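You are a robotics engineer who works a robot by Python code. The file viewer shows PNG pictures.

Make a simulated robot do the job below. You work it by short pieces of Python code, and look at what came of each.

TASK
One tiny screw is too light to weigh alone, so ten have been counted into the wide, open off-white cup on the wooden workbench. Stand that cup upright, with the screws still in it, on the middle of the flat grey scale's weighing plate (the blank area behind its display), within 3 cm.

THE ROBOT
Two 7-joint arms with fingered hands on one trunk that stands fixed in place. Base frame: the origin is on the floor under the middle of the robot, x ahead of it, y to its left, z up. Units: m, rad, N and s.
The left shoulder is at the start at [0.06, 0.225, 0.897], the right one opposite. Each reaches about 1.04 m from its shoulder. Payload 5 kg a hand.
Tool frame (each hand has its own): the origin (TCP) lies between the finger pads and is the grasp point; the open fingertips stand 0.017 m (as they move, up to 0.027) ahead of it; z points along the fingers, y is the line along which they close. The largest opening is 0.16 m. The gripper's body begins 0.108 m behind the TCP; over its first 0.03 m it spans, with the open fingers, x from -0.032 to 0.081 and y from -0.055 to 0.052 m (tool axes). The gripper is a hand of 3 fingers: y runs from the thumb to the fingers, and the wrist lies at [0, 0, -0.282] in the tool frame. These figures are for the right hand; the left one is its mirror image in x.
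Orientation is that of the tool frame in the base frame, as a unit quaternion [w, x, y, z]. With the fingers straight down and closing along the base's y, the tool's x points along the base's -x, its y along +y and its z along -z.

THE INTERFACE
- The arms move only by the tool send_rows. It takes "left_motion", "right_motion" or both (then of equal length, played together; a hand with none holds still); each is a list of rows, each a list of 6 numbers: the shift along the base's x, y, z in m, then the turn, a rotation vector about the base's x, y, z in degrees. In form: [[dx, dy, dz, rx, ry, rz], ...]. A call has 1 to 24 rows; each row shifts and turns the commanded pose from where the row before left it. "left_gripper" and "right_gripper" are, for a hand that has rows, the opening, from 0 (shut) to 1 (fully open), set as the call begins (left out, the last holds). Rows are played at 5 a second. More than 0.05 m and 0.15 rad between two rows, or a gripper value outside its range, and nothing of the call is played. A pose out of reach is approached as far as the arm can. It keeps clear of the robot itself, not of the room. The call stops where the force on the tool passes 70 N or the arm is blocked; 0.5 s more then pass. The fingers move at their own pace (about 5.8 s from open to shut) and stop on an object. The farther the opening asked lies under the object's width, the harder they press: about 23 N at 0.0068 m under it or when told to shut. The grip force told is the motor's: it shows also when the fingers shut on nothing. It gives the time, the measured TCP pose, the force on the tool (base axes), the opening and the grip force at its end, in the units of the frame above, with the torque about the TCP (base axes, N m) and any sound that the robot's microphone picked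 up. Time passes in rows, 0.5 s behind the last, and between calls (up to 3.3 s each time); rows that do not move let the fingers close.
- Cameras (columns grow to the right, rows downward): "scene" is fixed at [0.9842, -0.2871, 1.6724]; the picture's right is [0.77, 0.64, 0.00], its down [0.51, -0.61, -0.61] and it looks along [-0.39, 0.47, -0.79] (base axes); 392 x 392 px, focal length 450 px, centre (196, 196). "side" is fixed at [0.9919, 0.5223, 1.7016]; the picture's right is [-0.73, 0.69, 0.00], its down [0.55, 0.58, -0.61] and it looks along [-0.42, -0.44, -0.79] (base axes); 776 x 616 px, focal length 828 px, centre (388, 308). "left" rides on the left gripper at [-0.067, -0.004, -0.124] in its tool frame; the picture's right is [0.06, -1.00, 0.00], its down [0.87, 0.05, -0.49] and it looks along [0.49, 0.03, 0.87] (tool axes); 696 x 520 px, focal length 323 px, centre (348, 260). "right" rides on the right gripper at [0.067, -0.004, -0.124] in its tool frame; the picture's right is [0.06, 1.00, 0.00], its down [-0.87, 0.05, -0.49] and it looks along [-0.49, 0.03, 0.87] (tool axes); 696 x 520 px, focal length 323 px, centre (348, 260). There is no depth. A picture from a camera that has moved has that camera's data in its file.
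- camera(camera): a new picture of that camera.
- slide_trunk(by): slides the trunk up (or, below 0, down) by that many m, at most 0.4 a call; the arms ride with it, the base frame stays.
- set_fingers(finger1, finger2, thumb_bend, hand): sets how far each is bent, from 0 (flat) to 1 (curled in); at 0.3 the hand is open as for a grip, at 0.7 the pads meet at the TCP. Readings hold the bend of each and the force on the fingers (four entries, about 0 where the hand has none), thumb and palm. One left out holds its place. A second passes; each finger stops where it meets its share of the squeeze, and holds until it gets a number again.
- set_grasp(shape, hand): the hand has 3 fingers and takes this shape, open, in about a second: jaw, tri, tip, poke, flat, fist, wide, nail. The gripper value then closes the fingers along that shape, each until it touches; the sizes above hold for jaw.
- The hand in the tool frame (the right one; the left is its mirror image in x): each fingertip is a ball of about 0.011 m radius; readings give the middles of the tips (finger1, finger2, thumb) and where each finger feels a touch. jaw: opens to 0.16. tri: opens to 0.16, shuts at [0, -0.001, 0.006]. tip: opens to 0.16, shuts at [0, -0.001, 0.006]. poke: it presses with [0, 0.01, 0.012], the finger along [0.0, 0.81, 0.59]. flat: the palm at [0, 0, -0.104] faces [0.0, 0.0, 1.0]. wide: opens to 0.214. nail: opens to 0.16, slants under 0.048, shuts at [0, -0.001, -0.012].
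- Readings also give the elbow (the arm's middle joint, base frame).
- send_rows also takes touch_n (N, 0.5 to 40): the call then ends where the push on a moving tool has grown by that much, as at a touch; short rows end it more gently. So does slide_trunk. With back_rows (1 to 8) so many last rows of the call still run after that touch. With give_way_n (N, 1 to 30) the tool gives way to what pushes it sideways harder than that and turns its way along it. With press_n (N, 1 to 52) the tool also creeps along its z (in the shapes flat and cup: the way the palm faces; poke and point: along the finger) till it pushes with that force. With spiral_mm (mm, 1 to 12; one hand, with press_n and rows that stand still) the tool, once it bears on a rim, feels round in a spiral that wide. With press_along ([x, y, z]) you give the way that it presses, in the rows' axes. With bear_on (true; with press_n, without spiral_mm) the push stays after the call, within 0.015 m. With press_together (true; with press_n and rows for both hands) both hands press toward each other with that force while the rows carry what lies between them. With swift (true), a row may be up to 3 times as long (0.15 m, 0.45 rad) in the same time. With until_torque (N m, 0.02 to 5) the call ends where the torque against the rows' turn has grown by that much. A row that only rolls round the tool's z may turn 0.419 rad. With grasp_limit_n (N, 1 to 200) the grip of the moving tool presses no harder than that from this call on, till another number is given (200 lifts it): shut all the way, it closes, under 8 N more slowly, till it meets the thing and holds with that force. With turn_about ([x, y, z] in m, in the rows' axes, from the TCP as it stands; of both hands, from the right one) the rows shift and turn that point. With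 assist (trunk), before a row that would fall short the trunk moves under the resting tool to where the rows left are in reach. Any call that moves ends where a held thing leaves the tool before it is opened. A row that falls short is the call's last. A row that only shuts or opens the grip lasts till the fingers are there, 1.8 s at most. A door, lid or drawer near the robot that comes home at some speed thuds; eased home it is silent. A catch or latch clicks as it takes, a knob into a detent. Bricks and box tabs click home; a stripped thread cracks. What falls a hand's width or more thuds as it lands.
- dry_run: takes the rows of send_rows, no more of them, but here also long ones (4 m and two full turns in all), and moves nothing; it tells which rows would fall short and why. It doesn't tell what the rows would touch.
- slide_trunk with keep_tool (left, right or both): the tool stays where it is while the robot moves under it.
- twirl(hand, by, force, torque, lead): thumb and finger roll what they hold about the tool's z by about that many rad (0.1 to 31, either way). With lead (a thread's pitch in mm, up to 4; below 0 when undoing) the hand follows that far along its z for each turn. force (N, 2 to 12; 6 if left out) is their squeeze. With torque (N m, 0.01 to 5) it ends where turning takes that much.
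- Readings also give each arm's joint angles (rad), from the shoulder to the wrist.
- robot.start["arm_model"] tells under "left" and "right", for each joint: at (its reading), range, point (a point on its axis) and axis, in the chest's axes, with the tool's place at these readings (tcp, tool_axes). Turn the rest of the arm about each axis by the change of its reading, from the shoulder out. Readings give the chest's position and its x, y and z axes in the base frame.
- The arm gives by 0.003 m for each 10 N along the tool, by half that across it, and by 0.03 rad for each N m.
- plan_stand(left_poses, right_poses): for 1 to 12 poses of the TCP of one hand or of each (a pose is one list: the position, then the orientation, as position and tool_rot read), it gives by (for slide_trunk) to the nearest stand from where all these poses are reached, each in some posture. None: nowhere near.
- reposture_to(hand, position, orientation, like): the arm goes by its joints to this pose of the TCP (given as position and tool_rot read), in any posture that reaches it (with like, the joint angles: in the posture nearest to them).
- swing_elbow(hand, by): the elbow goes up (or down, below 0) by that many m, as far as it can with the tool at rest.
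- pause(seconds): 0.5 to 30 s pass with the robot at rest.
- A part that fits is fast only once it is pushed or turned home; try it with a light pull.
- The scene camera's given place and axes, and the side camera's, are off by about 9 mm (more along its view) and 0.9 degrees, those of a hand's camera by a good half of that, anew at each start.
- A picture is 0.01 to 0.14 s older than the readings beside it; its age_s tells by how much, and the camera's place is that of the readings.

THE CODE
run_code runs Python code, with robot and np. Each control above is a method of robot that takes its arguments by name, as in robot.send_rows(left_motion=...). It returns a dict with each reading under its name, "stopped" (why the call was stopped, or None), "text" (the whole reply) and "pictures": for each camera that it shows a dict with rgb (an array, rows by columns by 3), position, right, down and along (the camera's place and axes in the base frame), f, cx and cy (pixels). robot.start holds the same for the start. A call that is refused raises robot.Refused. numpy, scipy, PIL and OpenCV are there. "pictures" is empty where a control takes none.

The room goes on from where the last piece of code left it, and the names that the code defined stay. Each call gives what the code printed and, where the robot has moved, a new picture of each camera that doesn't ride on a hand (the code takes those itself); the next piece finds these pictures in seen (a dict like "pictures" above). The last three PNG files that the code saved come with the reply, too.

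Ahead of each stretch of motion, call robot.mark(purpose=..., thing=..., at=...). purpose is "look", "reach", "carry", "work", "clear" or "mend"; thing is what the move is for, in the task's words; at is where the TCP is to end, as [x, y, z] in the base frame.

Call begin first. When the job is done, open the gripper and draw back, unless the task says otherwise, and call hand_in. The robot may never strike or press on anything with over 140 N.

Request:
begin()

```text
The code runs in /workdir/runs/start0.
time: 0.0
left_position: [0.4774, 0.3855, 1.1108]
left_tool_rot: [0.0, 0.0, 1.0, 0.0]
left_force: [-0.3, -0.2, 0.6]
left_torque: [0.02, -0.01, 0.0]
left_gripper_width: 0.1597
left_grip_force: 0.1
left_shape: jaw
left_bend: [0.3, 0.3, 0.3]
left_finger forces: [0.1, 0.0, 0.0, 0.1, 0.0, 0.0]
left_fingertips: [[-0.0148, 0.0915, 0.0062], [0.0151, 0.0913, 0.0056], [0.0002, -0.0921, 0.005]]
left_joint angles: [-0.044, 0.117, 0.002, 1.201, -1.204, 2.302, 0.682]
left_elbow: [0.1471, 0.3572, 1.2705]
right_position: [0.5226, -0.1018, 1.1007]
right_tool_rot: [0.0, 0.0, 1.0, -0.001]
right_force: [0.4, -0.7, 0.5]
right_torque: [0.0, 0.03, 0.0]
right_gripper_width: 0.1599
right_grip_force: 0.0
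right_shape: jaw
right_bend: [0.3, 0.3, 0.3]
right_finger forces: [0.0, 0.0, 0.0, 0.1, 0.1, 0.0]
right_fingertips: [[0.0151, 0.0905, 0.0077], [-0.0151, 0.0901, 0.0066], [-0.0003, -0.0912, 0.0056]]
right_joint angles: [-0.489, 0.398, 0.096, 1.117, -1.168, 2.283, -1.869]
right_elbow: [0.225, -0.2594, 1.263]
trunk travel left (down, up): [-0.285, 0.305]
chest position: [-0.0002, 0.0007, 0.8974]
chest axes: [[1.0, 0.0, -0.0001], [0.0, 1.0, -0.0001], [0.0001, 0.0001, 1.0]]
at 0 s; pictures: scene, side
```

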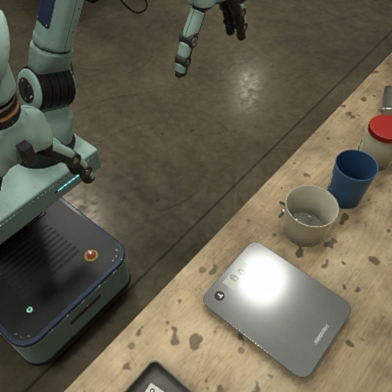

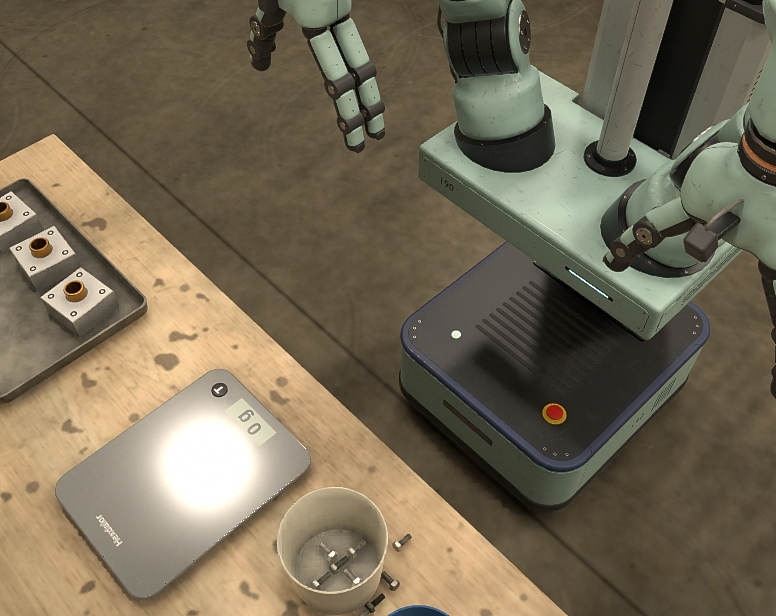

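```python
from PIL import Image
import cv2
print(robot.start.keys())
P = robot.start['pictures']
for k,v in P.items():
    print(k, {a:b for a,b in v.items() if a!='rgb'})
def save(p,name,scale=1,box=None):
    im=Image.fromarray(np.asarray(p['rgb']).astype(np.uint8))
    if box: im=im.crop(box)
    im=im.resize((int(im.width*scale),int(im.height*scale)),Image.LANCZOS)
    im.save(name)
save(P['scene'],'scene0.png',3)
cl=robot.camera(camera='left'); cr=robot.camera(camera='right')
print(cl['text'])
L0=cl['pictures']['left'];R0=cr['pictures']['right']
save(L0,'l0.png',1.5);save(R0,'r0.png',1.5)
print(robot.start['arm_model'])
```

```text
dict_keys(['stopped', 'text', 'time', 'left_position', 'left_tool_rot', 'left_force', 'left_torque', 'left_gripper_width', 'left_grip_force', 'left_shape', 'left_bend', 'left_finger forces', 'left_fingertips', 'left_joint angles', 'left_elbow', 'right_position', 'right_tool_rot', 'right_force', 'right_torque', 'right_gripper_width', 'right_grip_force', 'right_shape', 'right_bend', 'right_finger forces', 'right_fingertips', 'right_joint angles', 'right_elbow', 'trunk travel left (down, up)', 'chest position', 'chest axes', 'pictures', 'arm_model'])
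scene {'position': array([ 0.9842, -0.2871,  1.6724]), 'right': array([0.7687, 0.6396, 0.    ]), 'down': array([ 0.5059, -0.6081, -0.6118]), 'along': array([-0.3913,  0.4703, -0.791 ]), 'f': 449.6, 'cx': 196.0, 'cy': 196.0, 'age_s': 0.1}
right {'position': array([ 0.4551, -0.1056,  1.2277]), 'right': array([-0.0619,  0.9981,  0.    ]), 'down': array([0.8692, 0.0539, 0.4917]), 'along': array([ 0.4907,  0.0305, -0.8708]), 'f': 323.4, 'cx': 348.0, 'cy': 260.0, 'age_s': 0.091}
left {'position': array([0.5436, 0.3822, 1.2343]), 'right': array([-6.240e-02, -9.981e-01,  7.000e-04]), 'down': array([-0.8696,  0.0547,  0.4907]), 'along': array([-0.4897,  0.0299, -0.8713]), 'f': 323.4, 'cx': 348.0, 'cy': 260.0, 'age_s': 0.087}
side {'position': array([0.9919, 0.5223, 1.7016]), 'right': array([-0.7255,  0.6882,  0.    ]), 'down': array([ 0.5457,  0.5752, -0.6094]), 'along': array([-0.4194, -0.4421, -0.7929]), 'f': 828.1, 'cx': 388.0, 'cy': 308.0, 'age_s': 0.081}
taken
{'left': {'at': [-0.04294, 0.11659, 0.00192, 1.20061, -1.20393, 2.30174, 0.68173], 'range': [[-2.25147, 2.25147], [-1.46608, 2.05949], [-2.56563, 2.56563], [0.03491, 2.56563], [-2.86234, 2.86234], [-2.86234, 2.86234], [-3.00197, 3.00197]], 'point': [[0.0599, 0.1662, -0.1603], [0.0599, 0.2248, 0.0001], [0.0739, 0.2652, 0.1127], [0.1452, 0.3565, 0.3719], [0.2448, 0.3749, 0.4355], [0.4772, 0.3858, 0.4957], [0.4772, 0.3858, 0.4257]], 'axis': [[-0.0001, 0.3428, 0.9394], [0.0429, 0.9385, -0.3425], [-0.1162, -0.3358, -0.9347], [0.0448, 0.9384, -0.3427], [-0.967, -0.0454, -0.2506], [-0.6724, 0.5457, 0.5001], [-0.0002, 0.0, 1.0]], 'slides': [False, False, False, False, False, False, False], 'tcp': [0.4772, 0.3858, 0.2139], 'tool_axes': [[-1.0, 0.0001, -0.0002], [0.0001, 1.0, 0.0], [0.0002, 0.0, -1.0]]}, 'right': {'at': [-0.48852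, 0.39776, 0.09669, 1.11771, -1.16763, 2.28272, -1.86977], 'range': [[-2.25147, 2.25147], [-1.46608, 2.05949], [-2.56563, 2.56563], [0.03491, 2.56563], [-2.86234, 2.86234], [-2.86234, 2.86234], [-3.00197, 3.00197]], 'point': [[0.0599, -0.1663, -0.1604], [0.0599, -0.2249, 0.0001], [0.1012, -0.2424, 0.1119], [0.2271, -0.2593, 0.3658], [0.3207, -0.2194, 0.4285], [0.522, -0.1014, 0.4862], [0.522, -0.1014, 0.4162]], 'axis': [[0.0001, 0.343, -0.9394], [-0.4693, 0.8295, 0.3028], [0.342, -0.1454, 0.9284], [-0.5457, 0.7736, 0.3222], [0.8376, 0.4909, 0.2399], [0.2553, 0.8276, -0.4999], [0.0001, 0.0002, -1.0]], 'slides': [False, False, False, False, False, False, False], 'tcp': [0.522, -0.1013, 0.2044], 'tool_axes': [[-1.0, 0.0003, -0.0001], [0.0003, 1.0, 0.0002], [0.0001, 0.0002, -1.0]]}}
at 0 s; pictures: scene0.png, l0.png, r0.png
```

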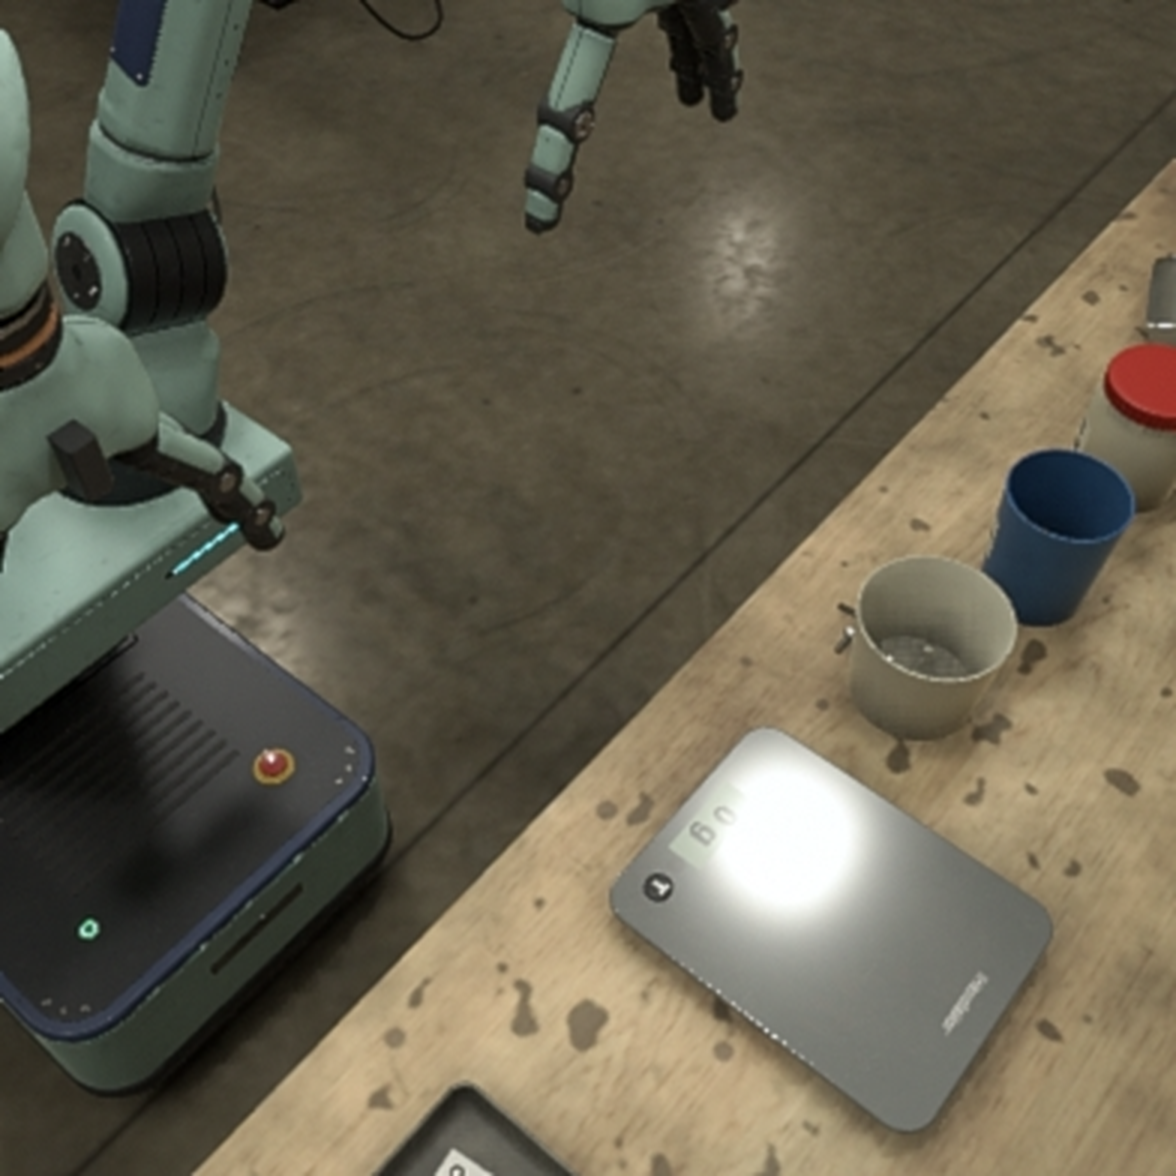

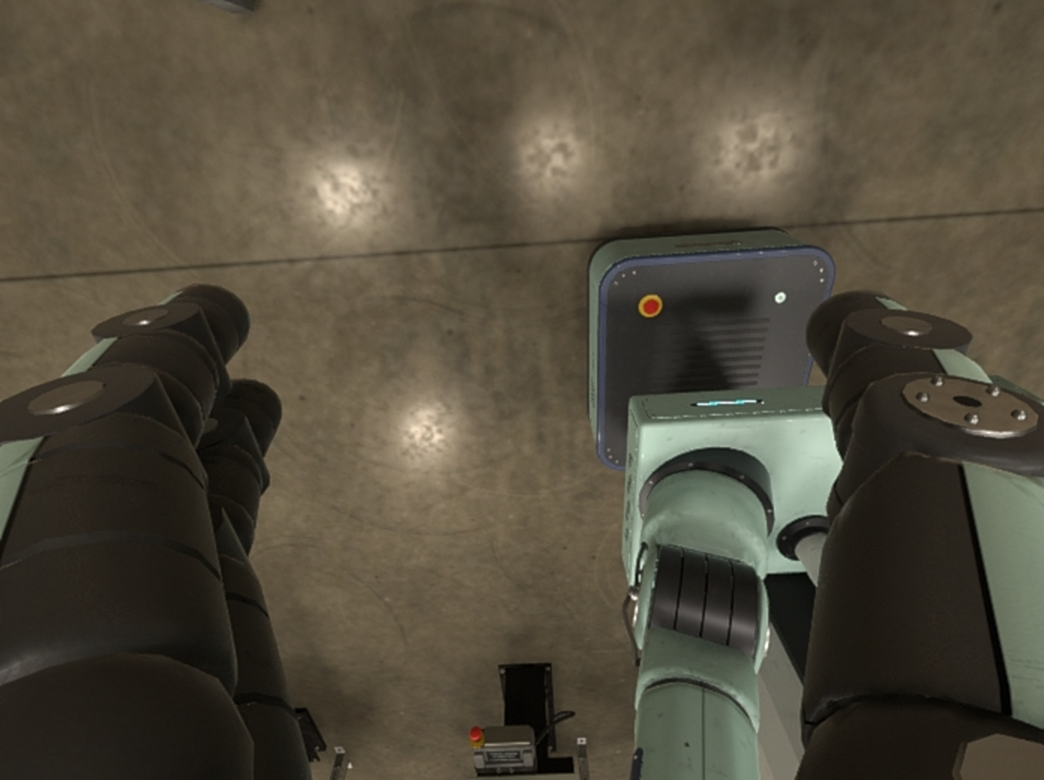

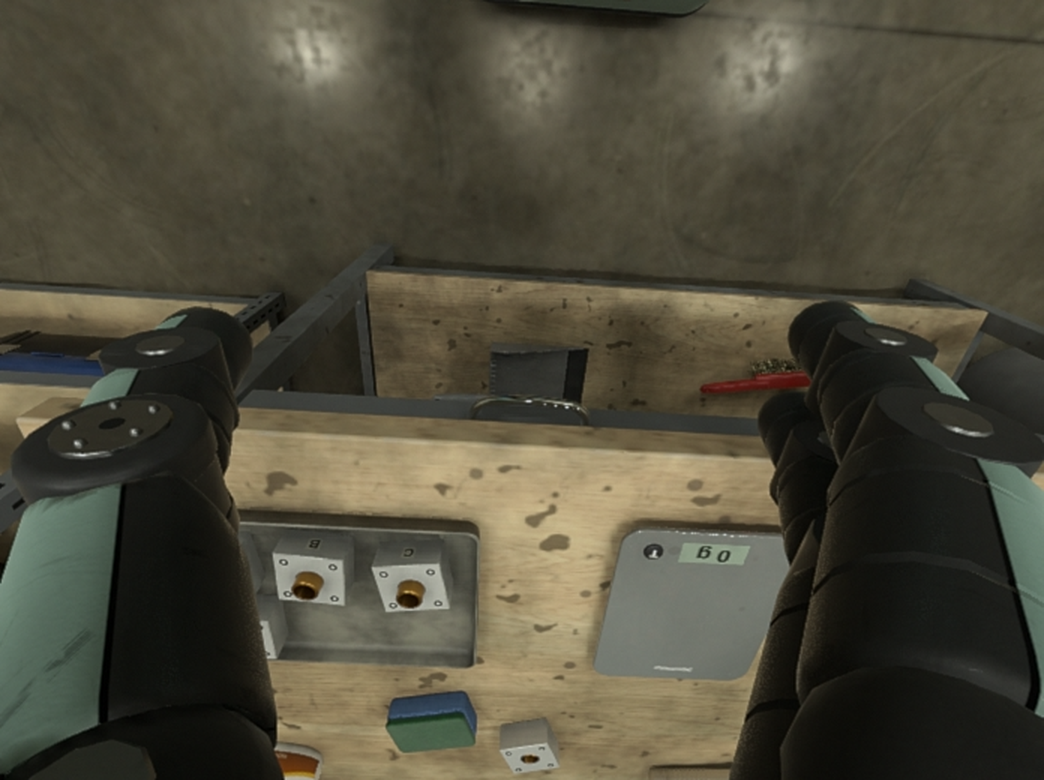

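```python
save(P['side'],'side_crop.png',3,(30,340,480,616))
save(P['scene'],'scene_crop.png',5,(190,130,392,392))
save(R0,'r0_crop.png',5,(380,330,550,470))
```

```text
at 0 s; pictures: side_crop.png, scene_crop.png, r0_crop.png
```

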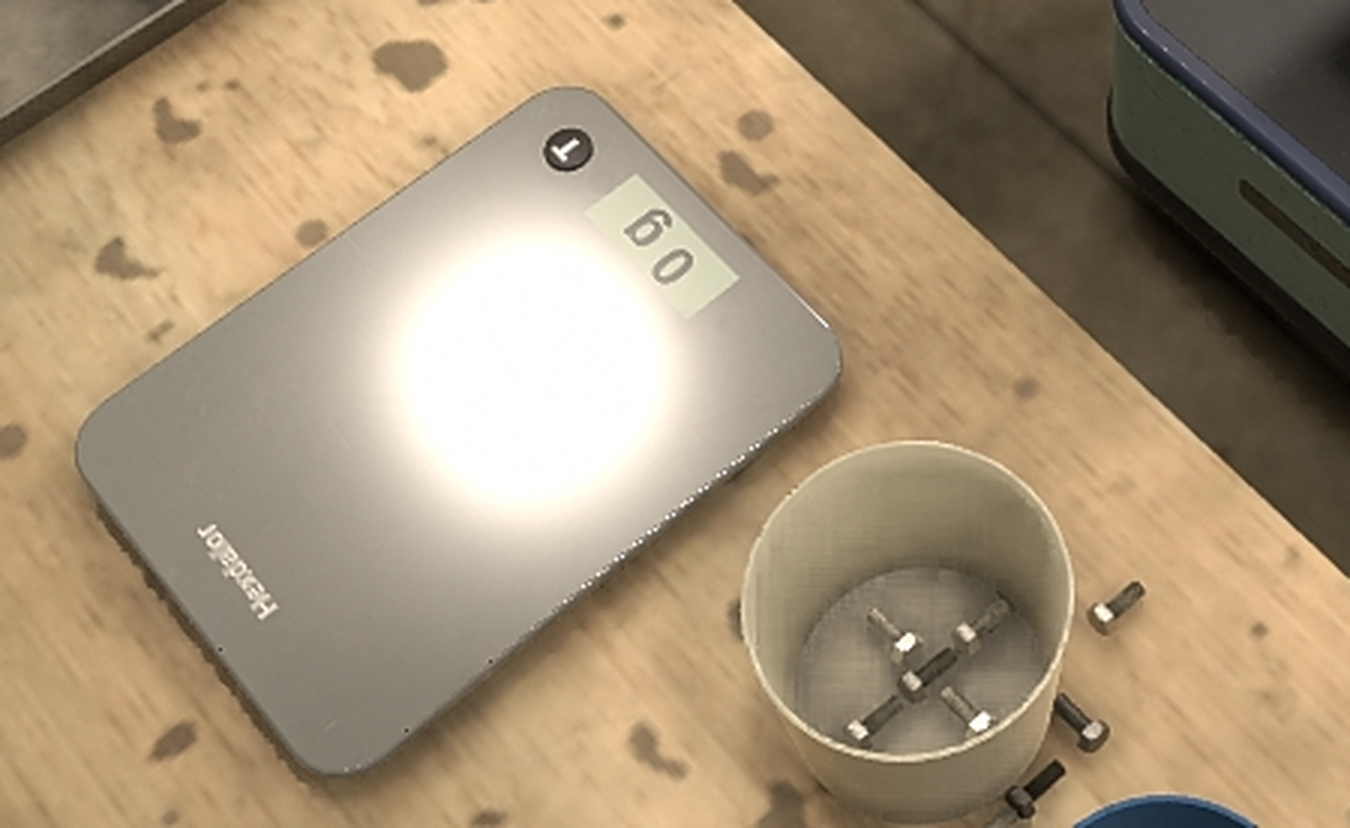

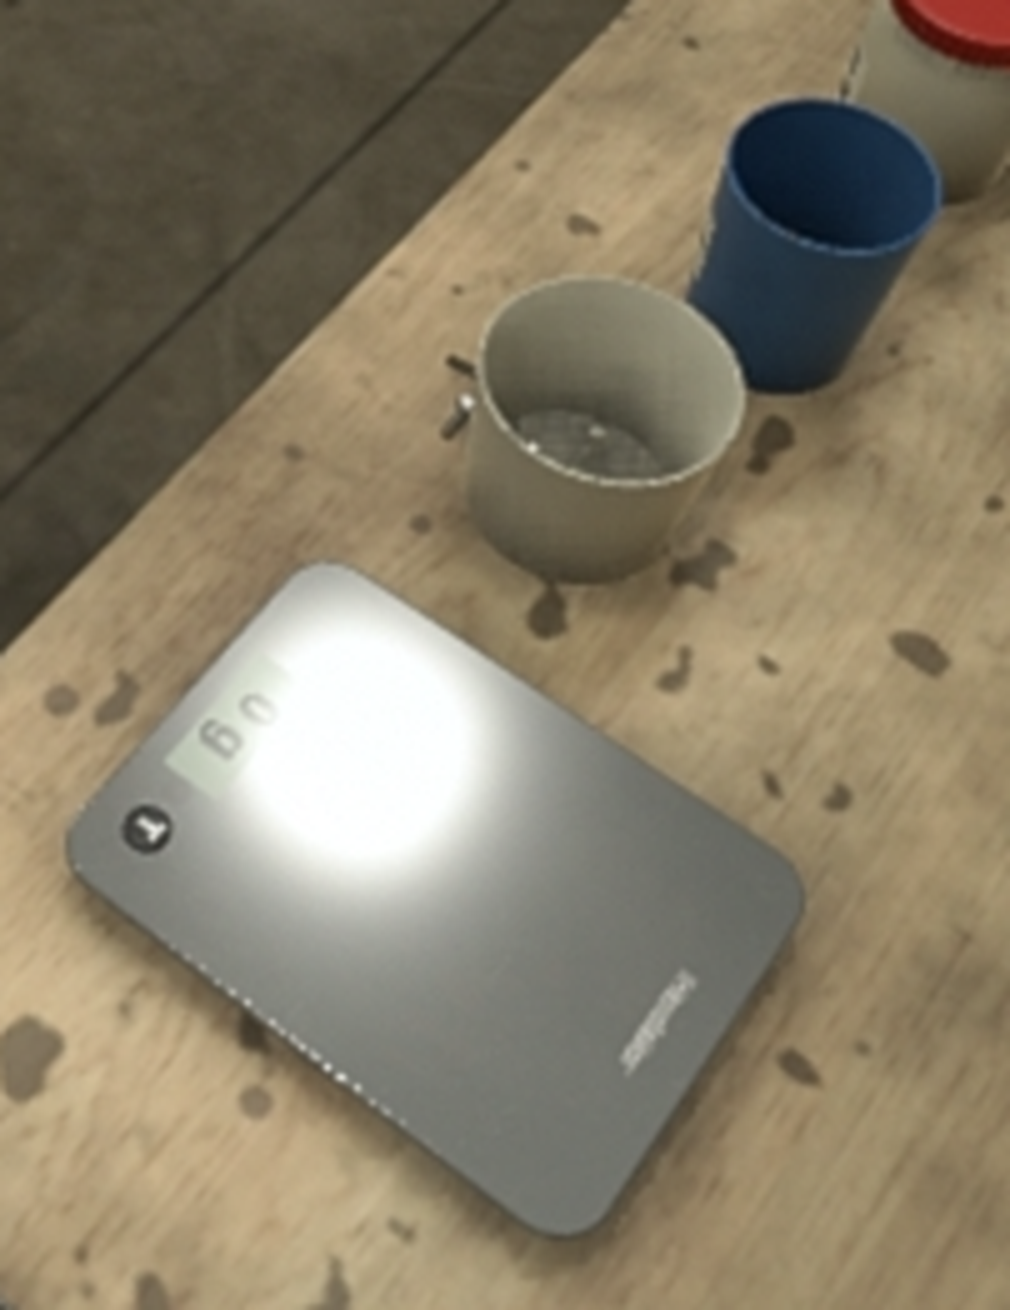

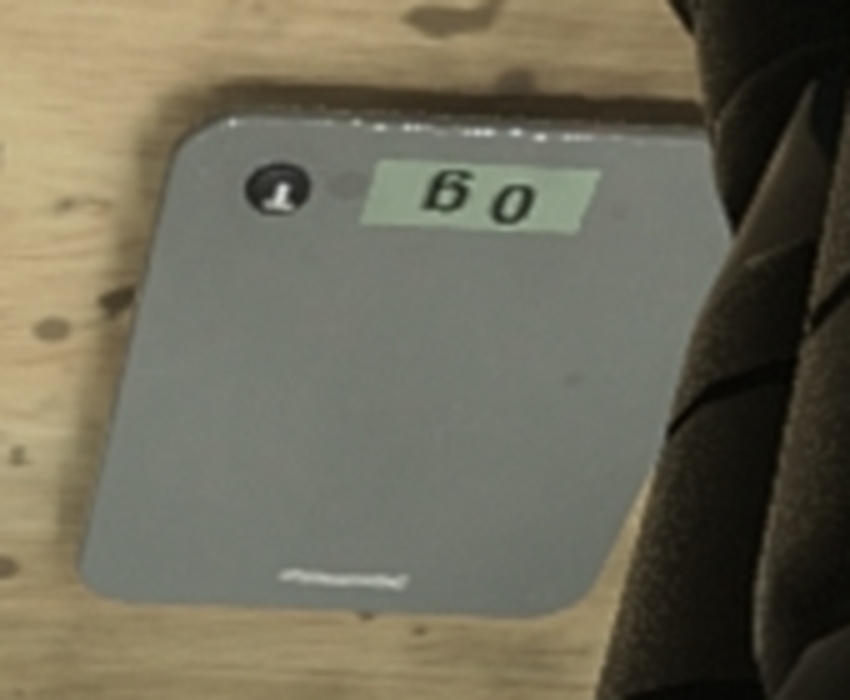

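```python
from scipy.optimize import least_squares
from scipy.spatial.transform import Rotation as Rot
def mk(p): return dict(pos=np.array(p['position'],float),R=np.array([p['right'],p['down'],p['along']],float),f=p['f'],cx=p['cx'],cy=p['cy'])
C0={'side':mk(P['side']),'scene':mk(P['scene']),'right':mk(R0),'left':mk(L0)}
def proj(c,X):
    q=(np.asarray(X)-c['pos'])@c['R'].T
    return np.stack([c['cx']+c['f']*q[...,0]/q[...,2],c['cy']+c['f']*q[...,1]/q[...,2]],-1)
def ray(c,uv):
    d=np.array([(uv[0]-c['cx'])/c['f'],(uv[1]-c['cy'])/c['f'],1.])@c['R']
    return d/np.linalg.norm(d)
def onz(c,uv,z):
    d=ray(c,uv); return c['pos']+d*(z-c['pos'][2])/d[2]
def tri(C,ob):
    A=np.zeros((3,3));b=np.zeros(3)
    for k,uv in ob.items():
        d=ray(C[k],uv);M=np.eye(3)-np.outer(d,d);A+=M;b+=M@C[k]['pos']
    return np.linalg.solve(A,b)
S=lambda x,y:(30+x/3,340+y/3)
N=lambda x,y:(190+x/5,130+y/5)
Rr=lambda x,y:(380+x/5,330+y/5)
H=lambda x,y:(x/1.5,y/1.5)
obs={
'T':dict(side=S(568,149),scene=N(147,828),right=Rr(278,188)),
'd1':dict(side=S(636,174),scene=N(165,765),right=Rr(378,159)),
'd2':dict(side=S(585,212),scene=N(215,800),right=Rr(360,224)),
'd3':dict(side=S(740,278),right=Rr(601,170)),
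'd4':dict(side=S(690,319),right=Rr(579,234)),
'logo':dict(side=S(238,572),scene=N(658,1022),right=Rr(344,579)),
'st1':dict(side=S(410,63),scene=N(28,1055),right=H(554,542)),
'st2':dict(side=S(755,125),scene=N(61,699),right=H(695,485)),
'st3':dict(side=S(312,233),scene=N(256,1101),right=Rr(51,328)),
'estop':dict(side=(554,413),scene=(91,255.5),left=H(650,306)),
'led':dict(side=(456.5,334.5),scene=(29.7,309.7),left=H(780,297)),
}
for k,o in obs.items():
    X=tri(C0,o);print(k,X.round(4),{c:(proj(C0[c],X)-o[c]).round(1).tolist() for c in o})
st=robot.start
def q2R(q): return Rot.from_quat([q[1],q[2],q[3],q[0]]).as_matrix()
for h in ['left','right']:
    for t in st[h+'_fingertips']:
        X=np.array(st[h+'_position'])+q2R(st[h+'_tool_rot'])@np.array(t)
        print(h,X.round(4),proj(C0['side'],X).round(1),proj(C0['scene'],X).round(1))
for uv in [S(1025,386),S(173,741),S(657,750),S(1259,630),S(487,820)]:
    X=onz(C0['side'],uv,tri(C0,obs['st1'])[2]);print(X.round(3),((proj(C0['scene'],X)-[190,130])*5).round())
save(P['side'],'side_f.png',5,(230,20,410,170))
```

```text
T [0.7891 0.0286 0.9095] {'side': [-2.6, -3.4], 'scene': [4.8, -4.0], 'right': [-5.3, -5.1]}
d1 [0.7775 0.054  0.9082] {'side': [-3.1, -3.1], 'scene': [4.5, -4.3], 'right': [-5.5, -5.3]}
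d2 [0.8011 0.0542 0.9092] {'side': [-3.2, -3.6], 'scene': [4.7, -4.3], 'right': [-5.2, -5.5]}
d3 [0.7795 0.1226 0.9146] {'side': [-1.3, -0.1], 'right': [0.9, -0.6]}
d4 [0.8031 0.1233 0.9155] {'side': [-1.7, -0.2], 'right': [1.1, -0.7]}
logo [0.969  0.0862 0.9079] {'side': [-3.6, -3.3], 'scene': [4.2, -5.1], 'right': [-4.6, -5.1]}
st1 [ 0.8054 -0.0592  0.8887] {'side': [-2.6, -3.0], 'scene': [5.1, -3.7], 'right': [-4.4, -4.5]}
st2 [0.7252 0.0578 0.8905] {'side': [-2.5, -3.4], 'scene': [4.7, -3.7], 'right': [-5.6, -5.0]}
st3 [ 0.8763 -0.0203  0.8891] {'side': [-3.0, -3.1], 'scene': [4.9, -4.4], 'right': [-4.3, -4.6]}
estop [0.1473 0.1207 0.208 ] {'side': [-3.7, 0.3], 'scene': [2.5, 0.7], 'left': [-0.0, 4.1]}
led [ 0.151  -0.1583  0.2136] {'side': [-4.5, -1.0], 'scene': [3.4, 0.9], 'left': [-1.0, 4.6]}
left [0.4922 0.477  1.1046] [778.3 384.7] [245.6  31.5]
left [0.4623 0.4768 1.1052] [796.7 363.9] [234.8  26.5]
left [0.4772 0.2934 1.1058] [614.4 256.1] [187.   67.5]
right [ 0.5075 -0.0113  1.0928] [373.8 128.1] [ 85.7 164.5]
right [ 0.5377 -0.0117  1.0939] [353.4 139.6] [ 97.4 172.7]
right [ 0.5229 -0.193   1.0953] [261.3  59.7] [  1.7 237.2]
[0.725 0.215 0.889] [317. 430.]
[1.014 0.117 0.889] [ 823. 1032.]
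[0.901 0.228 0.889] [698. 641.]
[0.729 0.336 0.889] [479. 267.]
[0.955 0.209 0.889] [795. 754.]
at 0 s; pictures: side_f.png
```

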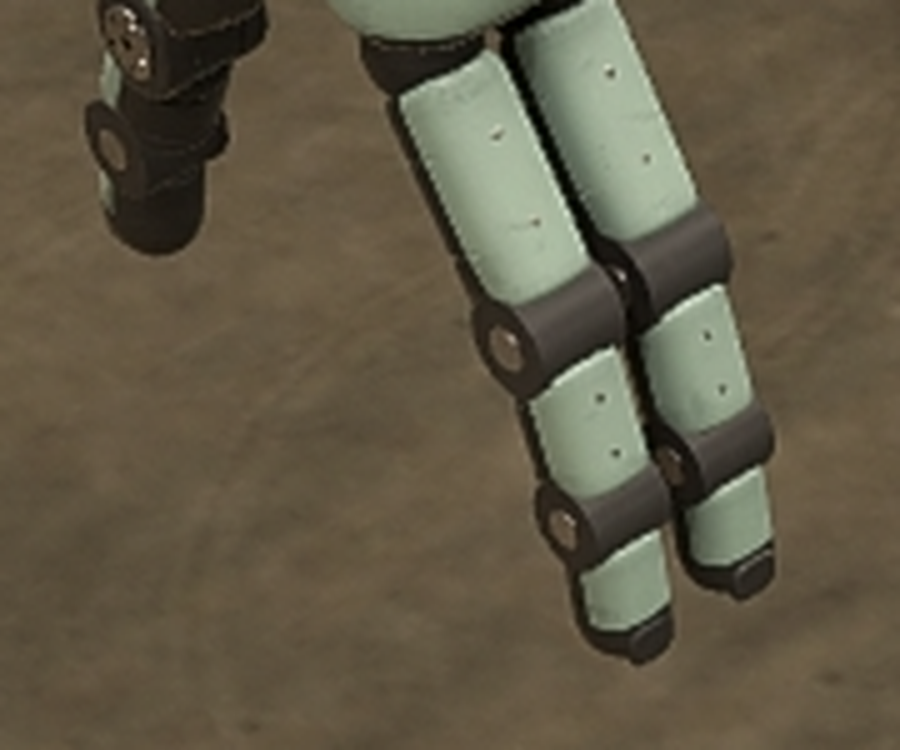

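```python
obs['st4']=dict(side=S(1025,386),scene=N(293,452))
obs['st5']=dict(side=S(173,741),scene=N(799,1067))
obs['st6']=dict(side=S(657,750),scene=N(676,670))
obs['st7']=dict(side=S(1259,630),scene=N(458,290))
obs['st8']=dict(side=S(487,820),scene=N(772,784))
def tipsW(st,h): return [np.array(st[h+'_position'])+q2R(st[h+'_tool_rot'])@np.array(t) for t in st[h+'_fingertips']]
tl=tipsW(st,'left');tr=tipsW(st,'right')
known=[('side',tr[0],(375.6,129.6)),('side',tr[1],(355,142)),('side',tr[2],(261.4,61.4)),('side',tl[2],(616,259)),
('scene',tl[2],(180.3,71.3)),('scene',tl[0],(241,34.3)),('scene',tl[1],(230,30))]
names=['side','scene','right','left']
def adj(c,p):
    c=dict(c);c['pos']=c['pos']+p[:3];c['R']=c['R']@Rot.from_rotvec(p[3:6]).as_matrix().T;return c
keys=list(obs)
def res(x):
    C={n:adj(C0[n],x[6*i:6*i+6]) for i,n in enumerate(names)}
    r=[]
    for i,n in enumerate(names):
        s=1 if i<2 else .55
        r+=list(x[6*i:6*i+3]/(0.007*s))+list(x[6*i+3:6*i+6]/(np.radians(.65)*s))
    X=x[26:].reshape(-1,3)
    for k,Xk in zip(keys,X):
        for c,uv in obs[k].items(): r+=list((proj(C[c],Xk)-uv)/0.5)
        if k.startswith('st'): r.append((Xk[2]-x[24])/0.0003)
        if k in('T','d1','d2','d3','d4','logo'): r.append((Xk[2]-x[25])/0.0007)
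    for c,Xk,uv in known: r+=list((proj(C[c],Xk)-uv)/1.0)
    return np.array(r)
x0=np.r_[np.zeros(24),.89,.91,np.concatenate([tri(C0,obs[k]) for k in keys])]
so=least_squares(res,x0);x=so.x
print(so.cost,len(so.fun),len(x));print(x[:24].reshape(4,6).round(4));print('table,scale',x[24:26])
cov=np.linalg.inv(so.jac.T@so.jac);print(np.sqrt(np.diag(cov))[24:29])
C={n:adj(C0[n],x[6*i:6*i+6]) for i,n in enumerate(names)}
XX=dict(zip(keys,x[26:].reshape(-1,3)))
for k in keys: print(k,XX[k].round(4))
zt,zs=x[24:26]
# cup rim
rim={'side':[S(*p) for p in [(920,441),(1000,464),(1055,520),(1073,590),(1060,665),(1000,735),(895,760),(800,725),(744,625),(760,540),(830,466)]],
'scene':[N(*p) for p in [(595,279),(680,302),(735,360),(744,410),(700,466),(630,484),(550,463),(495,410),(481,360),(510,302)]]}
def fitc(rim,g):
    def r(p): return np.array([np.linalg.norm(onz(C[c],uv,p[2])[:2]-p[:2])-p[3] for c in rim for uv in rim[c]])
    s=least_squares(r,g);return s.x,np.abs(s.fun).max()
cup,e=fitc(rim,[.82,.27,.97,.05]);print('cup',cup,e)
print('bottom',[np.linalg.norm(onz(C['scene'],N(*p),zt)[:2]-cup[:2]).round(4) for p in [(580,581),(520,563),(480,525),(640,570)]])
print('blue bottom',[onz(C['scene'],N(*p),zt).round(3) for p in [(780,393),(830,380),(690,300),(745,388)]])
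for z in [.97,.98,.99,1.0,1.01]:
    pts=np.array([onz(C['scene'],N(*p),z) for p in [(820,99),(900,125),(940,190),(915,235),(850,253),(770,228),(726,165),(750,117)]])
    s=least_squares(lambda p:np.linalg.norm(pts[:,:2]-p[:2],axis=1)-p[2],[.8,.4,.04]);print(z,s.x.round(4),[np.linalg.norm(onz(C['side'],S(*p),z)[:2]-s.x[:2]).round(4) for p in [(1170,796),(1085,820),(1250,820)]])
print('scale edges')
for nm,pp in dict(right=[(520,100),(300,260),(105,403)],near=[(610,110),(825,322)],left=[(825,400),(600,580),(390,750)],far=[(90,490),(290,750)]).items():
    print(nm,[onz(C['side'],S(*p),zs)[:2].round(4).tolist() for p in pp])
print('screws',[onz(C['side'],S(*p),zt+.003)[:2].round(4).tolist() for p in [(1100,618),(1138,590),(1093,735),(1060,703),(1022,800),(1058,770)]])
print('edge',[onz(C['side'],S(*p),zt)[:2].round(4).tolist() for p in [(735,0),(1349,575)]])
```

```text
13.077144540643502 134 74
[[-0.0012 -0.0029  0.0023 -0.0008 -0.0031 -0.0019]
 [-0.0018  0.0115 -0.0058  0.011  -0.0036 -0.0001]
 [ 0.0005  0.0004 -0.002  -0.006  -0.0007  0.0018]
 [-0.0027  0.0001 -0.0004  0.0014  0.0067 -0.0051]]
table,scale [0.895386   0.91421606]
[0.00226292 0.00224741 0.00110514 0.00148316 0.00223783]
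T [0.7906 0.0332 0.9146]
d1 [0.7789 0.0584 0.9138]
d2 [0.8025 0.0587 0.9144]
d3 [0.7784 0.1192 0.914 ]
d4 [0.802  0.12   0.9145]
logo [0.9688 0.0901 0.914 ]
st1 [ 0.8065 -0.0538  0.8953]
st2 [0.7273 0.0621 0.8954]
st3 [ 0.8767 -0.0152  0.8954]
estop [0.1641 0.1328 0.2438]
led [ 0.1647 -0.1394  0.2434]
st4 [0.7273 0.2143 0.8954]
st5 [1.0147 0.1154 0.8954]
st6 [0.9024 0.2266 0.8954]
st7 [0.7317 0.3338 0.8954]
st8 [0.9554 0.2068 0.8954]
cup [0.82690399 0.27158589 0.97594286 0.05013706] 0.0016634357341120329
bottom [np.float64(0.0425), np.float64(0.0422), np.float64(0.0419), np.float64(0.0438)]
blue bottom [array([0.869, 0.375, 0.895]), array([0.882, 0.395, 0.895]), array([0.814, 0.395, 0.895]), array([0.856, 0.367, 0.895])]
0.97 [0.842  0.4289 0.0437] [np.float64(0.069), np.float64(0.074), np.float64(0.0594)]
0.98 [0.844  0.4188 0.043 ] [np.float64(0.0582), np.float64(0.0617), np.float64(0.0515)]
0.99 [0.846  0.4087 0.0424] [np.float64(0.048), np.float64(0.0495), np.float64(0.0455)]
1.0 [0.848  0.3986 0.0418] [np.float64(0.0391), np.float64(0.0374), np.float64(0.042)]
1.01 [0.85   0.3885 0.0412] [np.float64(0.0324), np.float64(0.0255), np.float64(0.0418)]
scale edges
right [[0.7907, 0.0026], [0.8888, 0.0039], [0.969, 0.0052]]
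near [[0.7688, 0.0297], [0.7678, 0.154]]
left [[0.7873, 0.1772], [0.8833, 0.1756], [0.9658, 0.1748]]
far [[0.9894, 0.0304], [0.9888, 0.1528]]
screws [[0.7681, 0.295], [0.7521, 0.2968], [0.797, 0.3217], [0.7975, 0.3066], [0.8279, 0.321], [0.813, 0.3221]]
edge [[0.696, 0.0108], [0.6956, 0.3417]]
at 0 s; pictures: none, as the robot has not moved
```

```python
def toolR(yaw,pitch):
    y,p=np.radians([yaw,pitch])
    z=np.array([np.cos(y)*np.cos(p),np.sin(y)*np.cos(p),-np.sin(p)])
    yy=np.array([-np.sin(y),np.cos(y),0]);return np.stack([np.cross(yy,z),yy,z],1)
def R2q(R):
    q=Rot.from_matrix(R).as_quat();return [q[3],q[0],q[1],q[2]]
def rows_from(poses):
    return [list(map(float,np.r_[b[0]-a[0],np.degrees(Rot.from_matrix(b[1]@a[1].T).as_rotvec())])) for a,b in zip(poses[:-1],poses[1:])]
def bez(pts,t):
    pts=[np.array(p,float) for p in pts]
    while len(pts)>1: pts=[a*(1-t)+b*t for a,b in zip(pts[:-1],pts[1:])]
    return pts[0]
def path(pts,Ra,Rb,n):
    rv=Rot.from_matrix(Rb@Ra.T).as_rotvec();out=[]
    for i in range(n+1):
        u=i/n;s=u*u*(3-2*u)
        out.append((bez(pts,s),Rot.from_rotvec(rv*s).as_matrix()@Ra))
    return out
p0=np.array(st['left_position']);Rs=q2R(st['left_tool_rot'])
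Rg=toolR(31,40);Rp=toolR(6,40)
G=np.array([cup[0],cup[1],zt+0.050]);pre=G-0.12*Rg[:,2]
PL=np.array([0.896,0.090,zs+0.050])
way=[(p0,Rs),(pre,Rg),(G,Rg),(G+[0,0,.06],Rg),(PL+[0,0,.04],Rp),(PL,Rp),(PL-0.15*Rp[:,2],Rp)]
print(robot.dry_run(left_motion=rows_from(way))['text'])
pa=path([p0,pre-0.09*Rg[:,2],pre],Rs,Rg,14);ra=rows_from(pa)
print(np.round(ra,3));print(robot.dry_run(left_motion=ra)['text'])
print(robot.plan_stand(left_poses=[list(map(float,list(p)+R2q(R))) for p,R in way[1:]])['text'])
```

```text
every row is in reach
left fingertips at the last pose, as now bent (base frame): [[0.786, 0.17, 1.068], [0.767, 0.168, 1.045], [0.795, -0.013, 1.058]]
[[ 6.000e-03 -6.000e-03 -1.000e-03  1.970e-01 -7.110e-01  4.230e-01]
 [ 1.700e-02 -1.500e-02 -3.000e-03  5.520e-01 -1.990e+00  1.183e+00]
 [ 2.500e-02 -2.200e-02 -4.000e-03  8.470e-01 -3.055e+00  1.817e+00]
 [ 3.000e-02 -2.600e-02 -6.000e-03  1.084e+00 -3.908e+00  2.324e+00]
 [ 3.300e-02 -2.600e-02 -7.000e-03  1.261e+00 -4.547e+00  2.704e+00]
 [ 3.300e-02 -2.400e-02 -8.000e-03  1.379e+00 -4.974e+00  2.958e+00]
 [ 3.100e-02 -2.000e-02 -9.000e-03  1.438e+00 -5.187e+00  3.085e+00]
 [ 2.700e-02 -1.500e-02 -1.000e-02  1.438e+00 -5.187e+00  3.085e+00]
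 [ 2.300e-02 -9.000e-03 -1.000e-02  1.379e+00 -4.974e+00  2.958e+00]
 [ 1.800e-02 -4.000e-03 -1.000e-02  1.261e+00 -4.547e+00  2.704e+00]
 [ 1.300e-02 -0.000e+00 -9.000e-03  1.084e+00 -3.908e+00  2.324e+00]
 [ 9.000e-03  2.000e-03 -7.000e-03  8.470e-01 -3.055e+00  1.817e+00]
 [ 5.000e-03  2.000e-03 -5.000e-03  5.520e-01 -1.990e+00  1.183e+00]
 [ 2.000e-03  1.000e-03 -2.000e-03  1.970e-01 -7.110e-01  4.230e-01]]
every row is in reach
left fingertips at the last pose, as now bent (base frame): [[0.713, 0.31, 1.03], [0.697, 0.3, 1.007], [0.799, 0.148, 1.019]]
by: 0.2
at 0 s; pictures: scene, side
```

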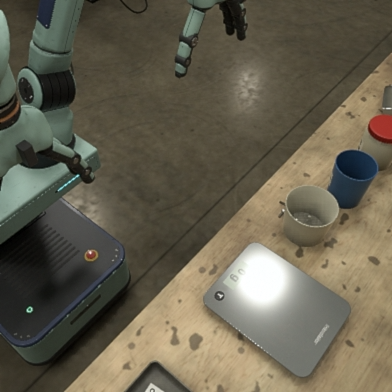

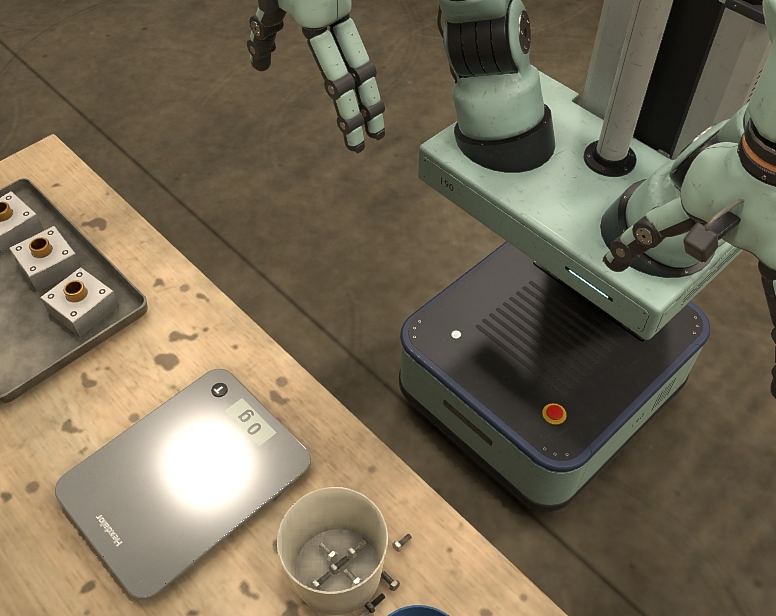

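```python
am=st['arm_model']['left'];ch=np.array(st['chest position'])
def fk(q):
    R=np.eye(3);t=np.zeros(3);pts=[];axs=[]
    for i in range(7):
        p=np.array(am['point'][i]);a=np.array(am['axis'][i]);a=a/np.linalg.norm(a)
        pts.append(R@p+t+ch);axs.append(R@a)
        Ri=Rot.from_rotvec(a*(q[i]-am['at'][i])).as_matrix()
        t=t+R@(p-Ri@p);R=R@Ri
    return R@np.array(am['tcp'])+t+ch,R@np.array(am['tool_axes']).T,np.array(pts),np.array(axs)
def ik(q,p,R):
    q=q.copy()
    for _ in range(60):
        pp,RR,pts,axs=fk(q)
        e=np.r_[p-pp,0.3*Rot.from_matrix(R@RR.T).as_rotvec()]
        J=np.r_[np.cross(axs,pp-pts).T,0.3*axs.T]
        q+=J.T@np.linalg.solve(J@J.T+1e-4*np.eye(6),e)
    return q,np.linalg.svd(J)[1][-1],pts
q=np.array(st['left_joint angles'])
for (a,b) in zip(way[:-1],way[1:]):
    for p,R in path([a[0],b[0]],a[1],b[1],14): q,sv,pts=ik(q,p,R)
    print(q.round(2),round(sv,3),'elbow',pts[3].round(2),'wrist',pts[5].round(2))
for p,R in way[1:]: print(robot.plan_stand(left_poses=[list(map(float,list(p)+R2q(R)))])['text'])
```

```text
[-0.36  0.43  0.05  1.53 -1.58  1.21  2.66] 0.097 elbow [0.25 0.28 1.25] wrist [0.56 0.11 1.2 ]
[-0.21  0.61  0.03  1.4  -1.58  1.02  2.71] 0.084 elbow [0.32 0.28 1.21] wrist [0.64 0.16 1.13]
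[-0.24  0.59  0.05  1.28 -1.51  1.12  2.52] 0.084 elbow [0.31 0.28 1.21] wrist [0.64 0.16 1.19]
[-0.27  0.81  0.24  0.98 -1.37  1.01  2.16] 0.066 elbow [0.36 0.22 1.16] wrist [0.68 0.07 1.19]
[-0.25  0.81  0.22  1.08 -1.41  0.92  2.29] 0.069 elbow [0.37 0.23 1.16] wrist [0.68 0.07 1.15]
[-0.35  0.52  0.23  1.36 -1.42  1.06  2.32] 0.085 elbow [0.27 0.26 1.24] wrist [0.57 0.06 1.24]
by: 0.0
by: 0.1
by: 0.2
by: 0.2
by: 0.2
by: 0.1
at 0 s; pictures: scene, side
```

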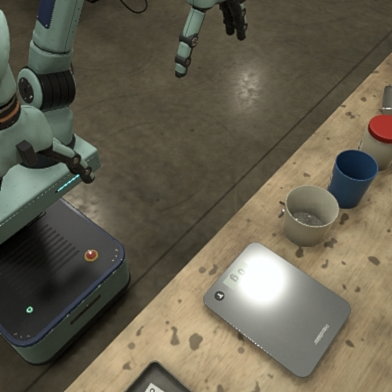

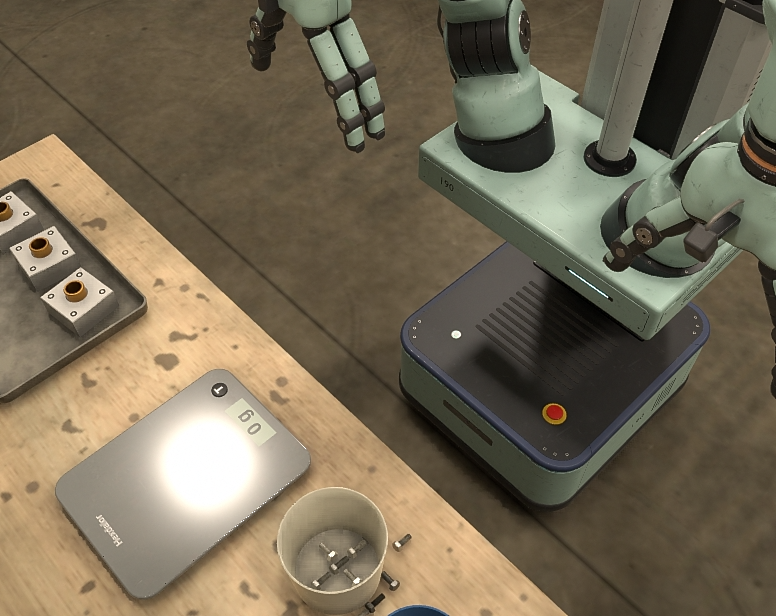

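```python
robot.mark(purpose='reach',thing='wide, open off-white cup',at=[float(v) for v in G])
r=robot.send_rows(left_motion=ra,left_gripper=0.85)
print(r['text'])
L1=r['pictures'].get('left') or robot.camera(camera='left')['pictures']['left']
r1=r
def circ(c,rad,z,n=60):
    t=np.linspace(0,2*np.pi,n);return np.c_[c[0]+rad*np.cos(t),c[1]+rad*np.sin(t),np.full(n,z)]
def overlay(p,c,curves,name,scale=2):
    im=cv2.resize(np.asarray(p['rgb']).astype(np.uint8),None,fx=scale,fy=scale,interpolation=cv2.INTER_CUBIC)
    for X in curves:
        for uv in proj(c,np.atleast_2d(X))*scale: cv2.circle(im,(int(uv[0]),int(uv[1])),2,(255,0,0),-1)
    Image.fromarray(im).save(name)
overlay(L1,mk(L1),[circ(cup,cup[3],cup[2]),circ([.8475,.402],.042,.997),np.array([XX[k] for k in keys[:9]+keys[11:]])],'l1.png')
```

```text
time: 3.2
left_position: [0.7472, 0.2242, 1.0225]
left_tool_rot: [0.406, -0.239, 0.875, 0.113]
left_force: [0.6, 0.2, -0.1]
left_torque: [0.03, -0.01, -0.04]
left_gripper_width: 0.1344
left_grip_force: 0.0
left_shape: jaw
left_bend: [0.36, 0.36, 0.37]
left_finger forces: [0.0, 0.1, 0.0, 0.1, 0.0, 0.0]
left_fingertips: [[-0.0152, 0.078, 0.0077], [0.0147, 0.0779, 0.0066], [0.0001, -0.0803, 0.0046]]
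left_joint angles: [-0.379, 0.431, 0.021, 1.529, -1.557, 1.197, 2.648]
left_elbow: [0.2502, 0.2719, 1.2485]
right_position: [0.5227, -0.1019, 1.1005]
right_tool_rot: [0.0, 0.0, 1.0, -0.001]
right_force: [0.2, 0.4, -0.4]
right_torque: [0.02, 0.0, -0.02]
right_gripper_width: 0.1599
right_grip_force: 0.0
right_shape: jaw
right_bend: [0.3, 0.3, 0.3]
right_finger forces: [0.0, 0.0, 0.0, 0.0, 0.0, 0.0]
right_fingertips: [[0.0151, 0.0905, 0.0077], [-0.0151, 0.0901, 0.0066], [-0.0003, -0.0912, 0.0056]]
right_joint angles: [-0.489, 0.398, 0.096, 1.117, -1.168, 2.283, -1.869]
right_elbow: [0.225, -0.2594, 1.263]
left joints allow a turn about the tool's z of: [5.585, -0.349]
trunk travel left (down, up): [-0.285, 0.305]
chest position: [-0.0002, 0.0005, 0.8974]
chest axes: [[1.0, 0.0, -0.0001], [0.0, 1.0, 0.0001], [0.0001, -0.0001, 1.0]]
at 3 s; pictures: scene, side, l1.png
```

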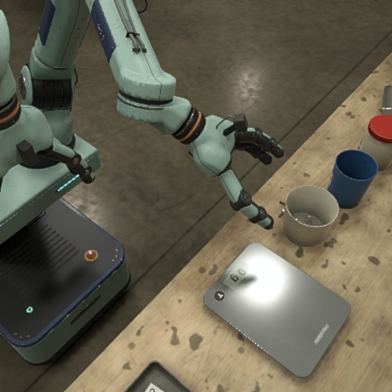

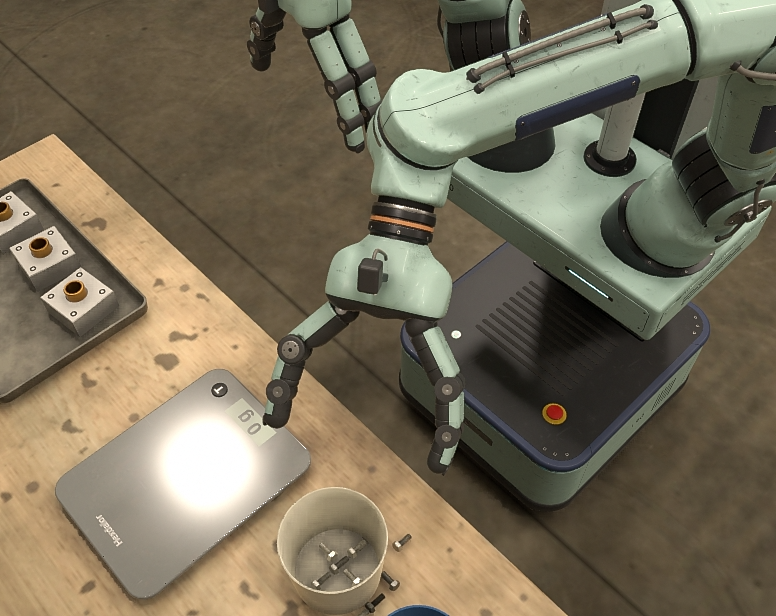

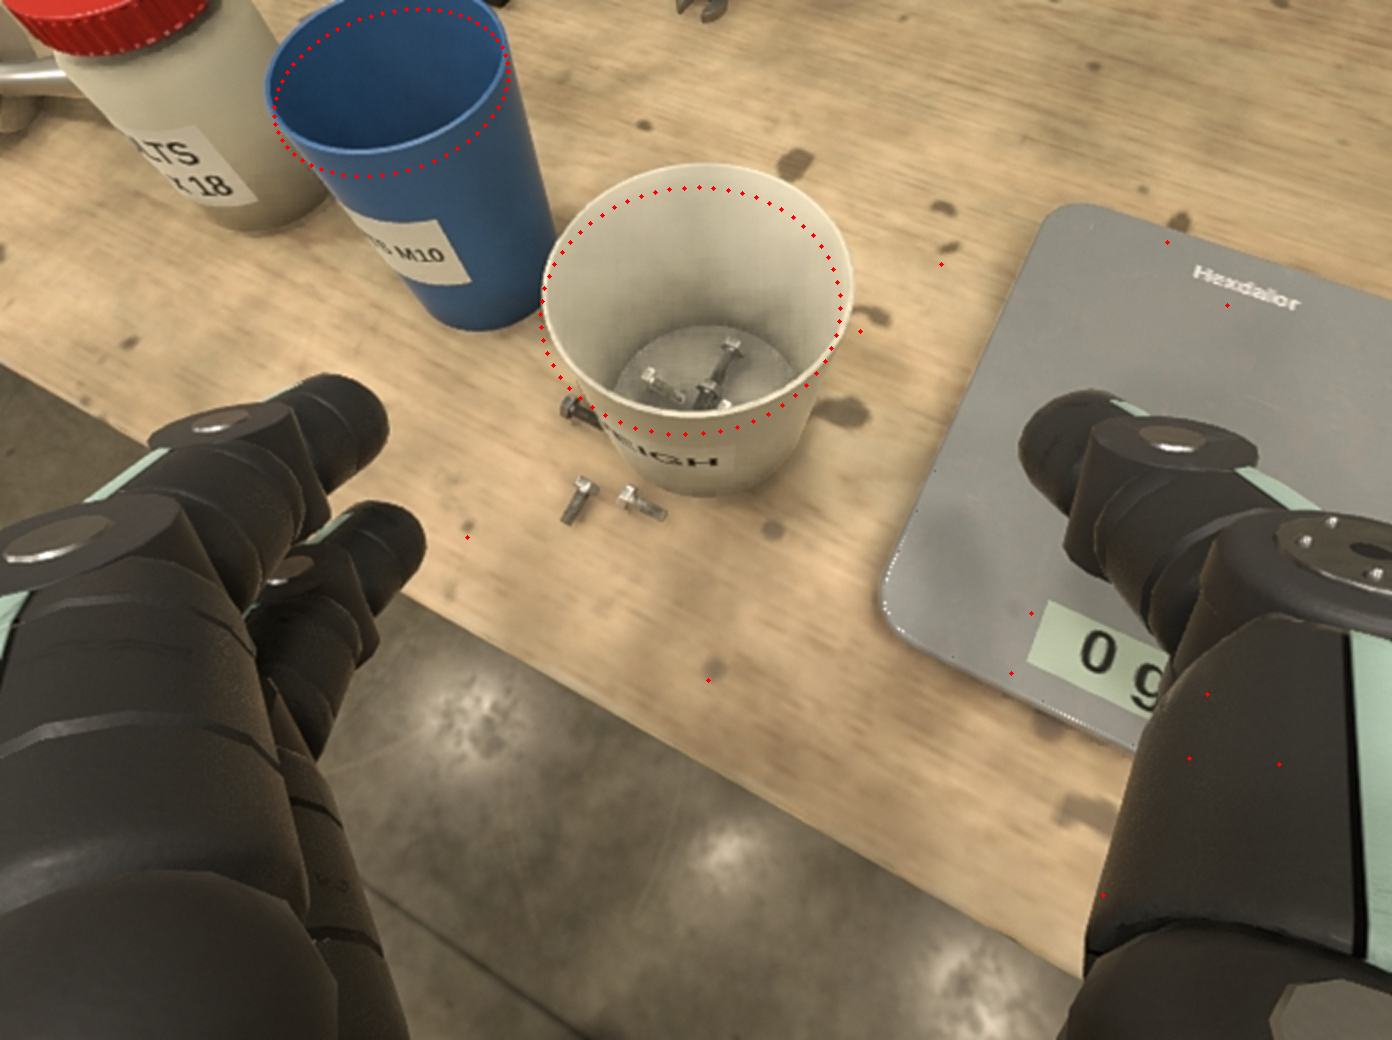

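```python
S1=seen['side'];N1=seen['scene']
L1=robot.camera(camera='left')['pictures']['left']
t1=tipsW(r1,'left')
for c,n in [(C['side'],'side'),(C['scene'],'scene'),(mk(L1),'left')]: print(n,proj(c,np.array(t1)).round(1))
save(S1,'a.png',5,(250,360,480,490));save(N1,'b.png',8,(220,120,310,240));save(L1,'c.png',2)
```

```text
side [[438.5 459. ]
 [442.5 451.2]
 [279.1 412.1]]
scene [[278.1 152.1]
 [266.3 158.6]
 [266.  219.8]]
left [[166.9 224.7]
 [186.8 282.9]
 [528.3 239.2]]
at 3 s; pictures: a.png, b.png, c.png
```

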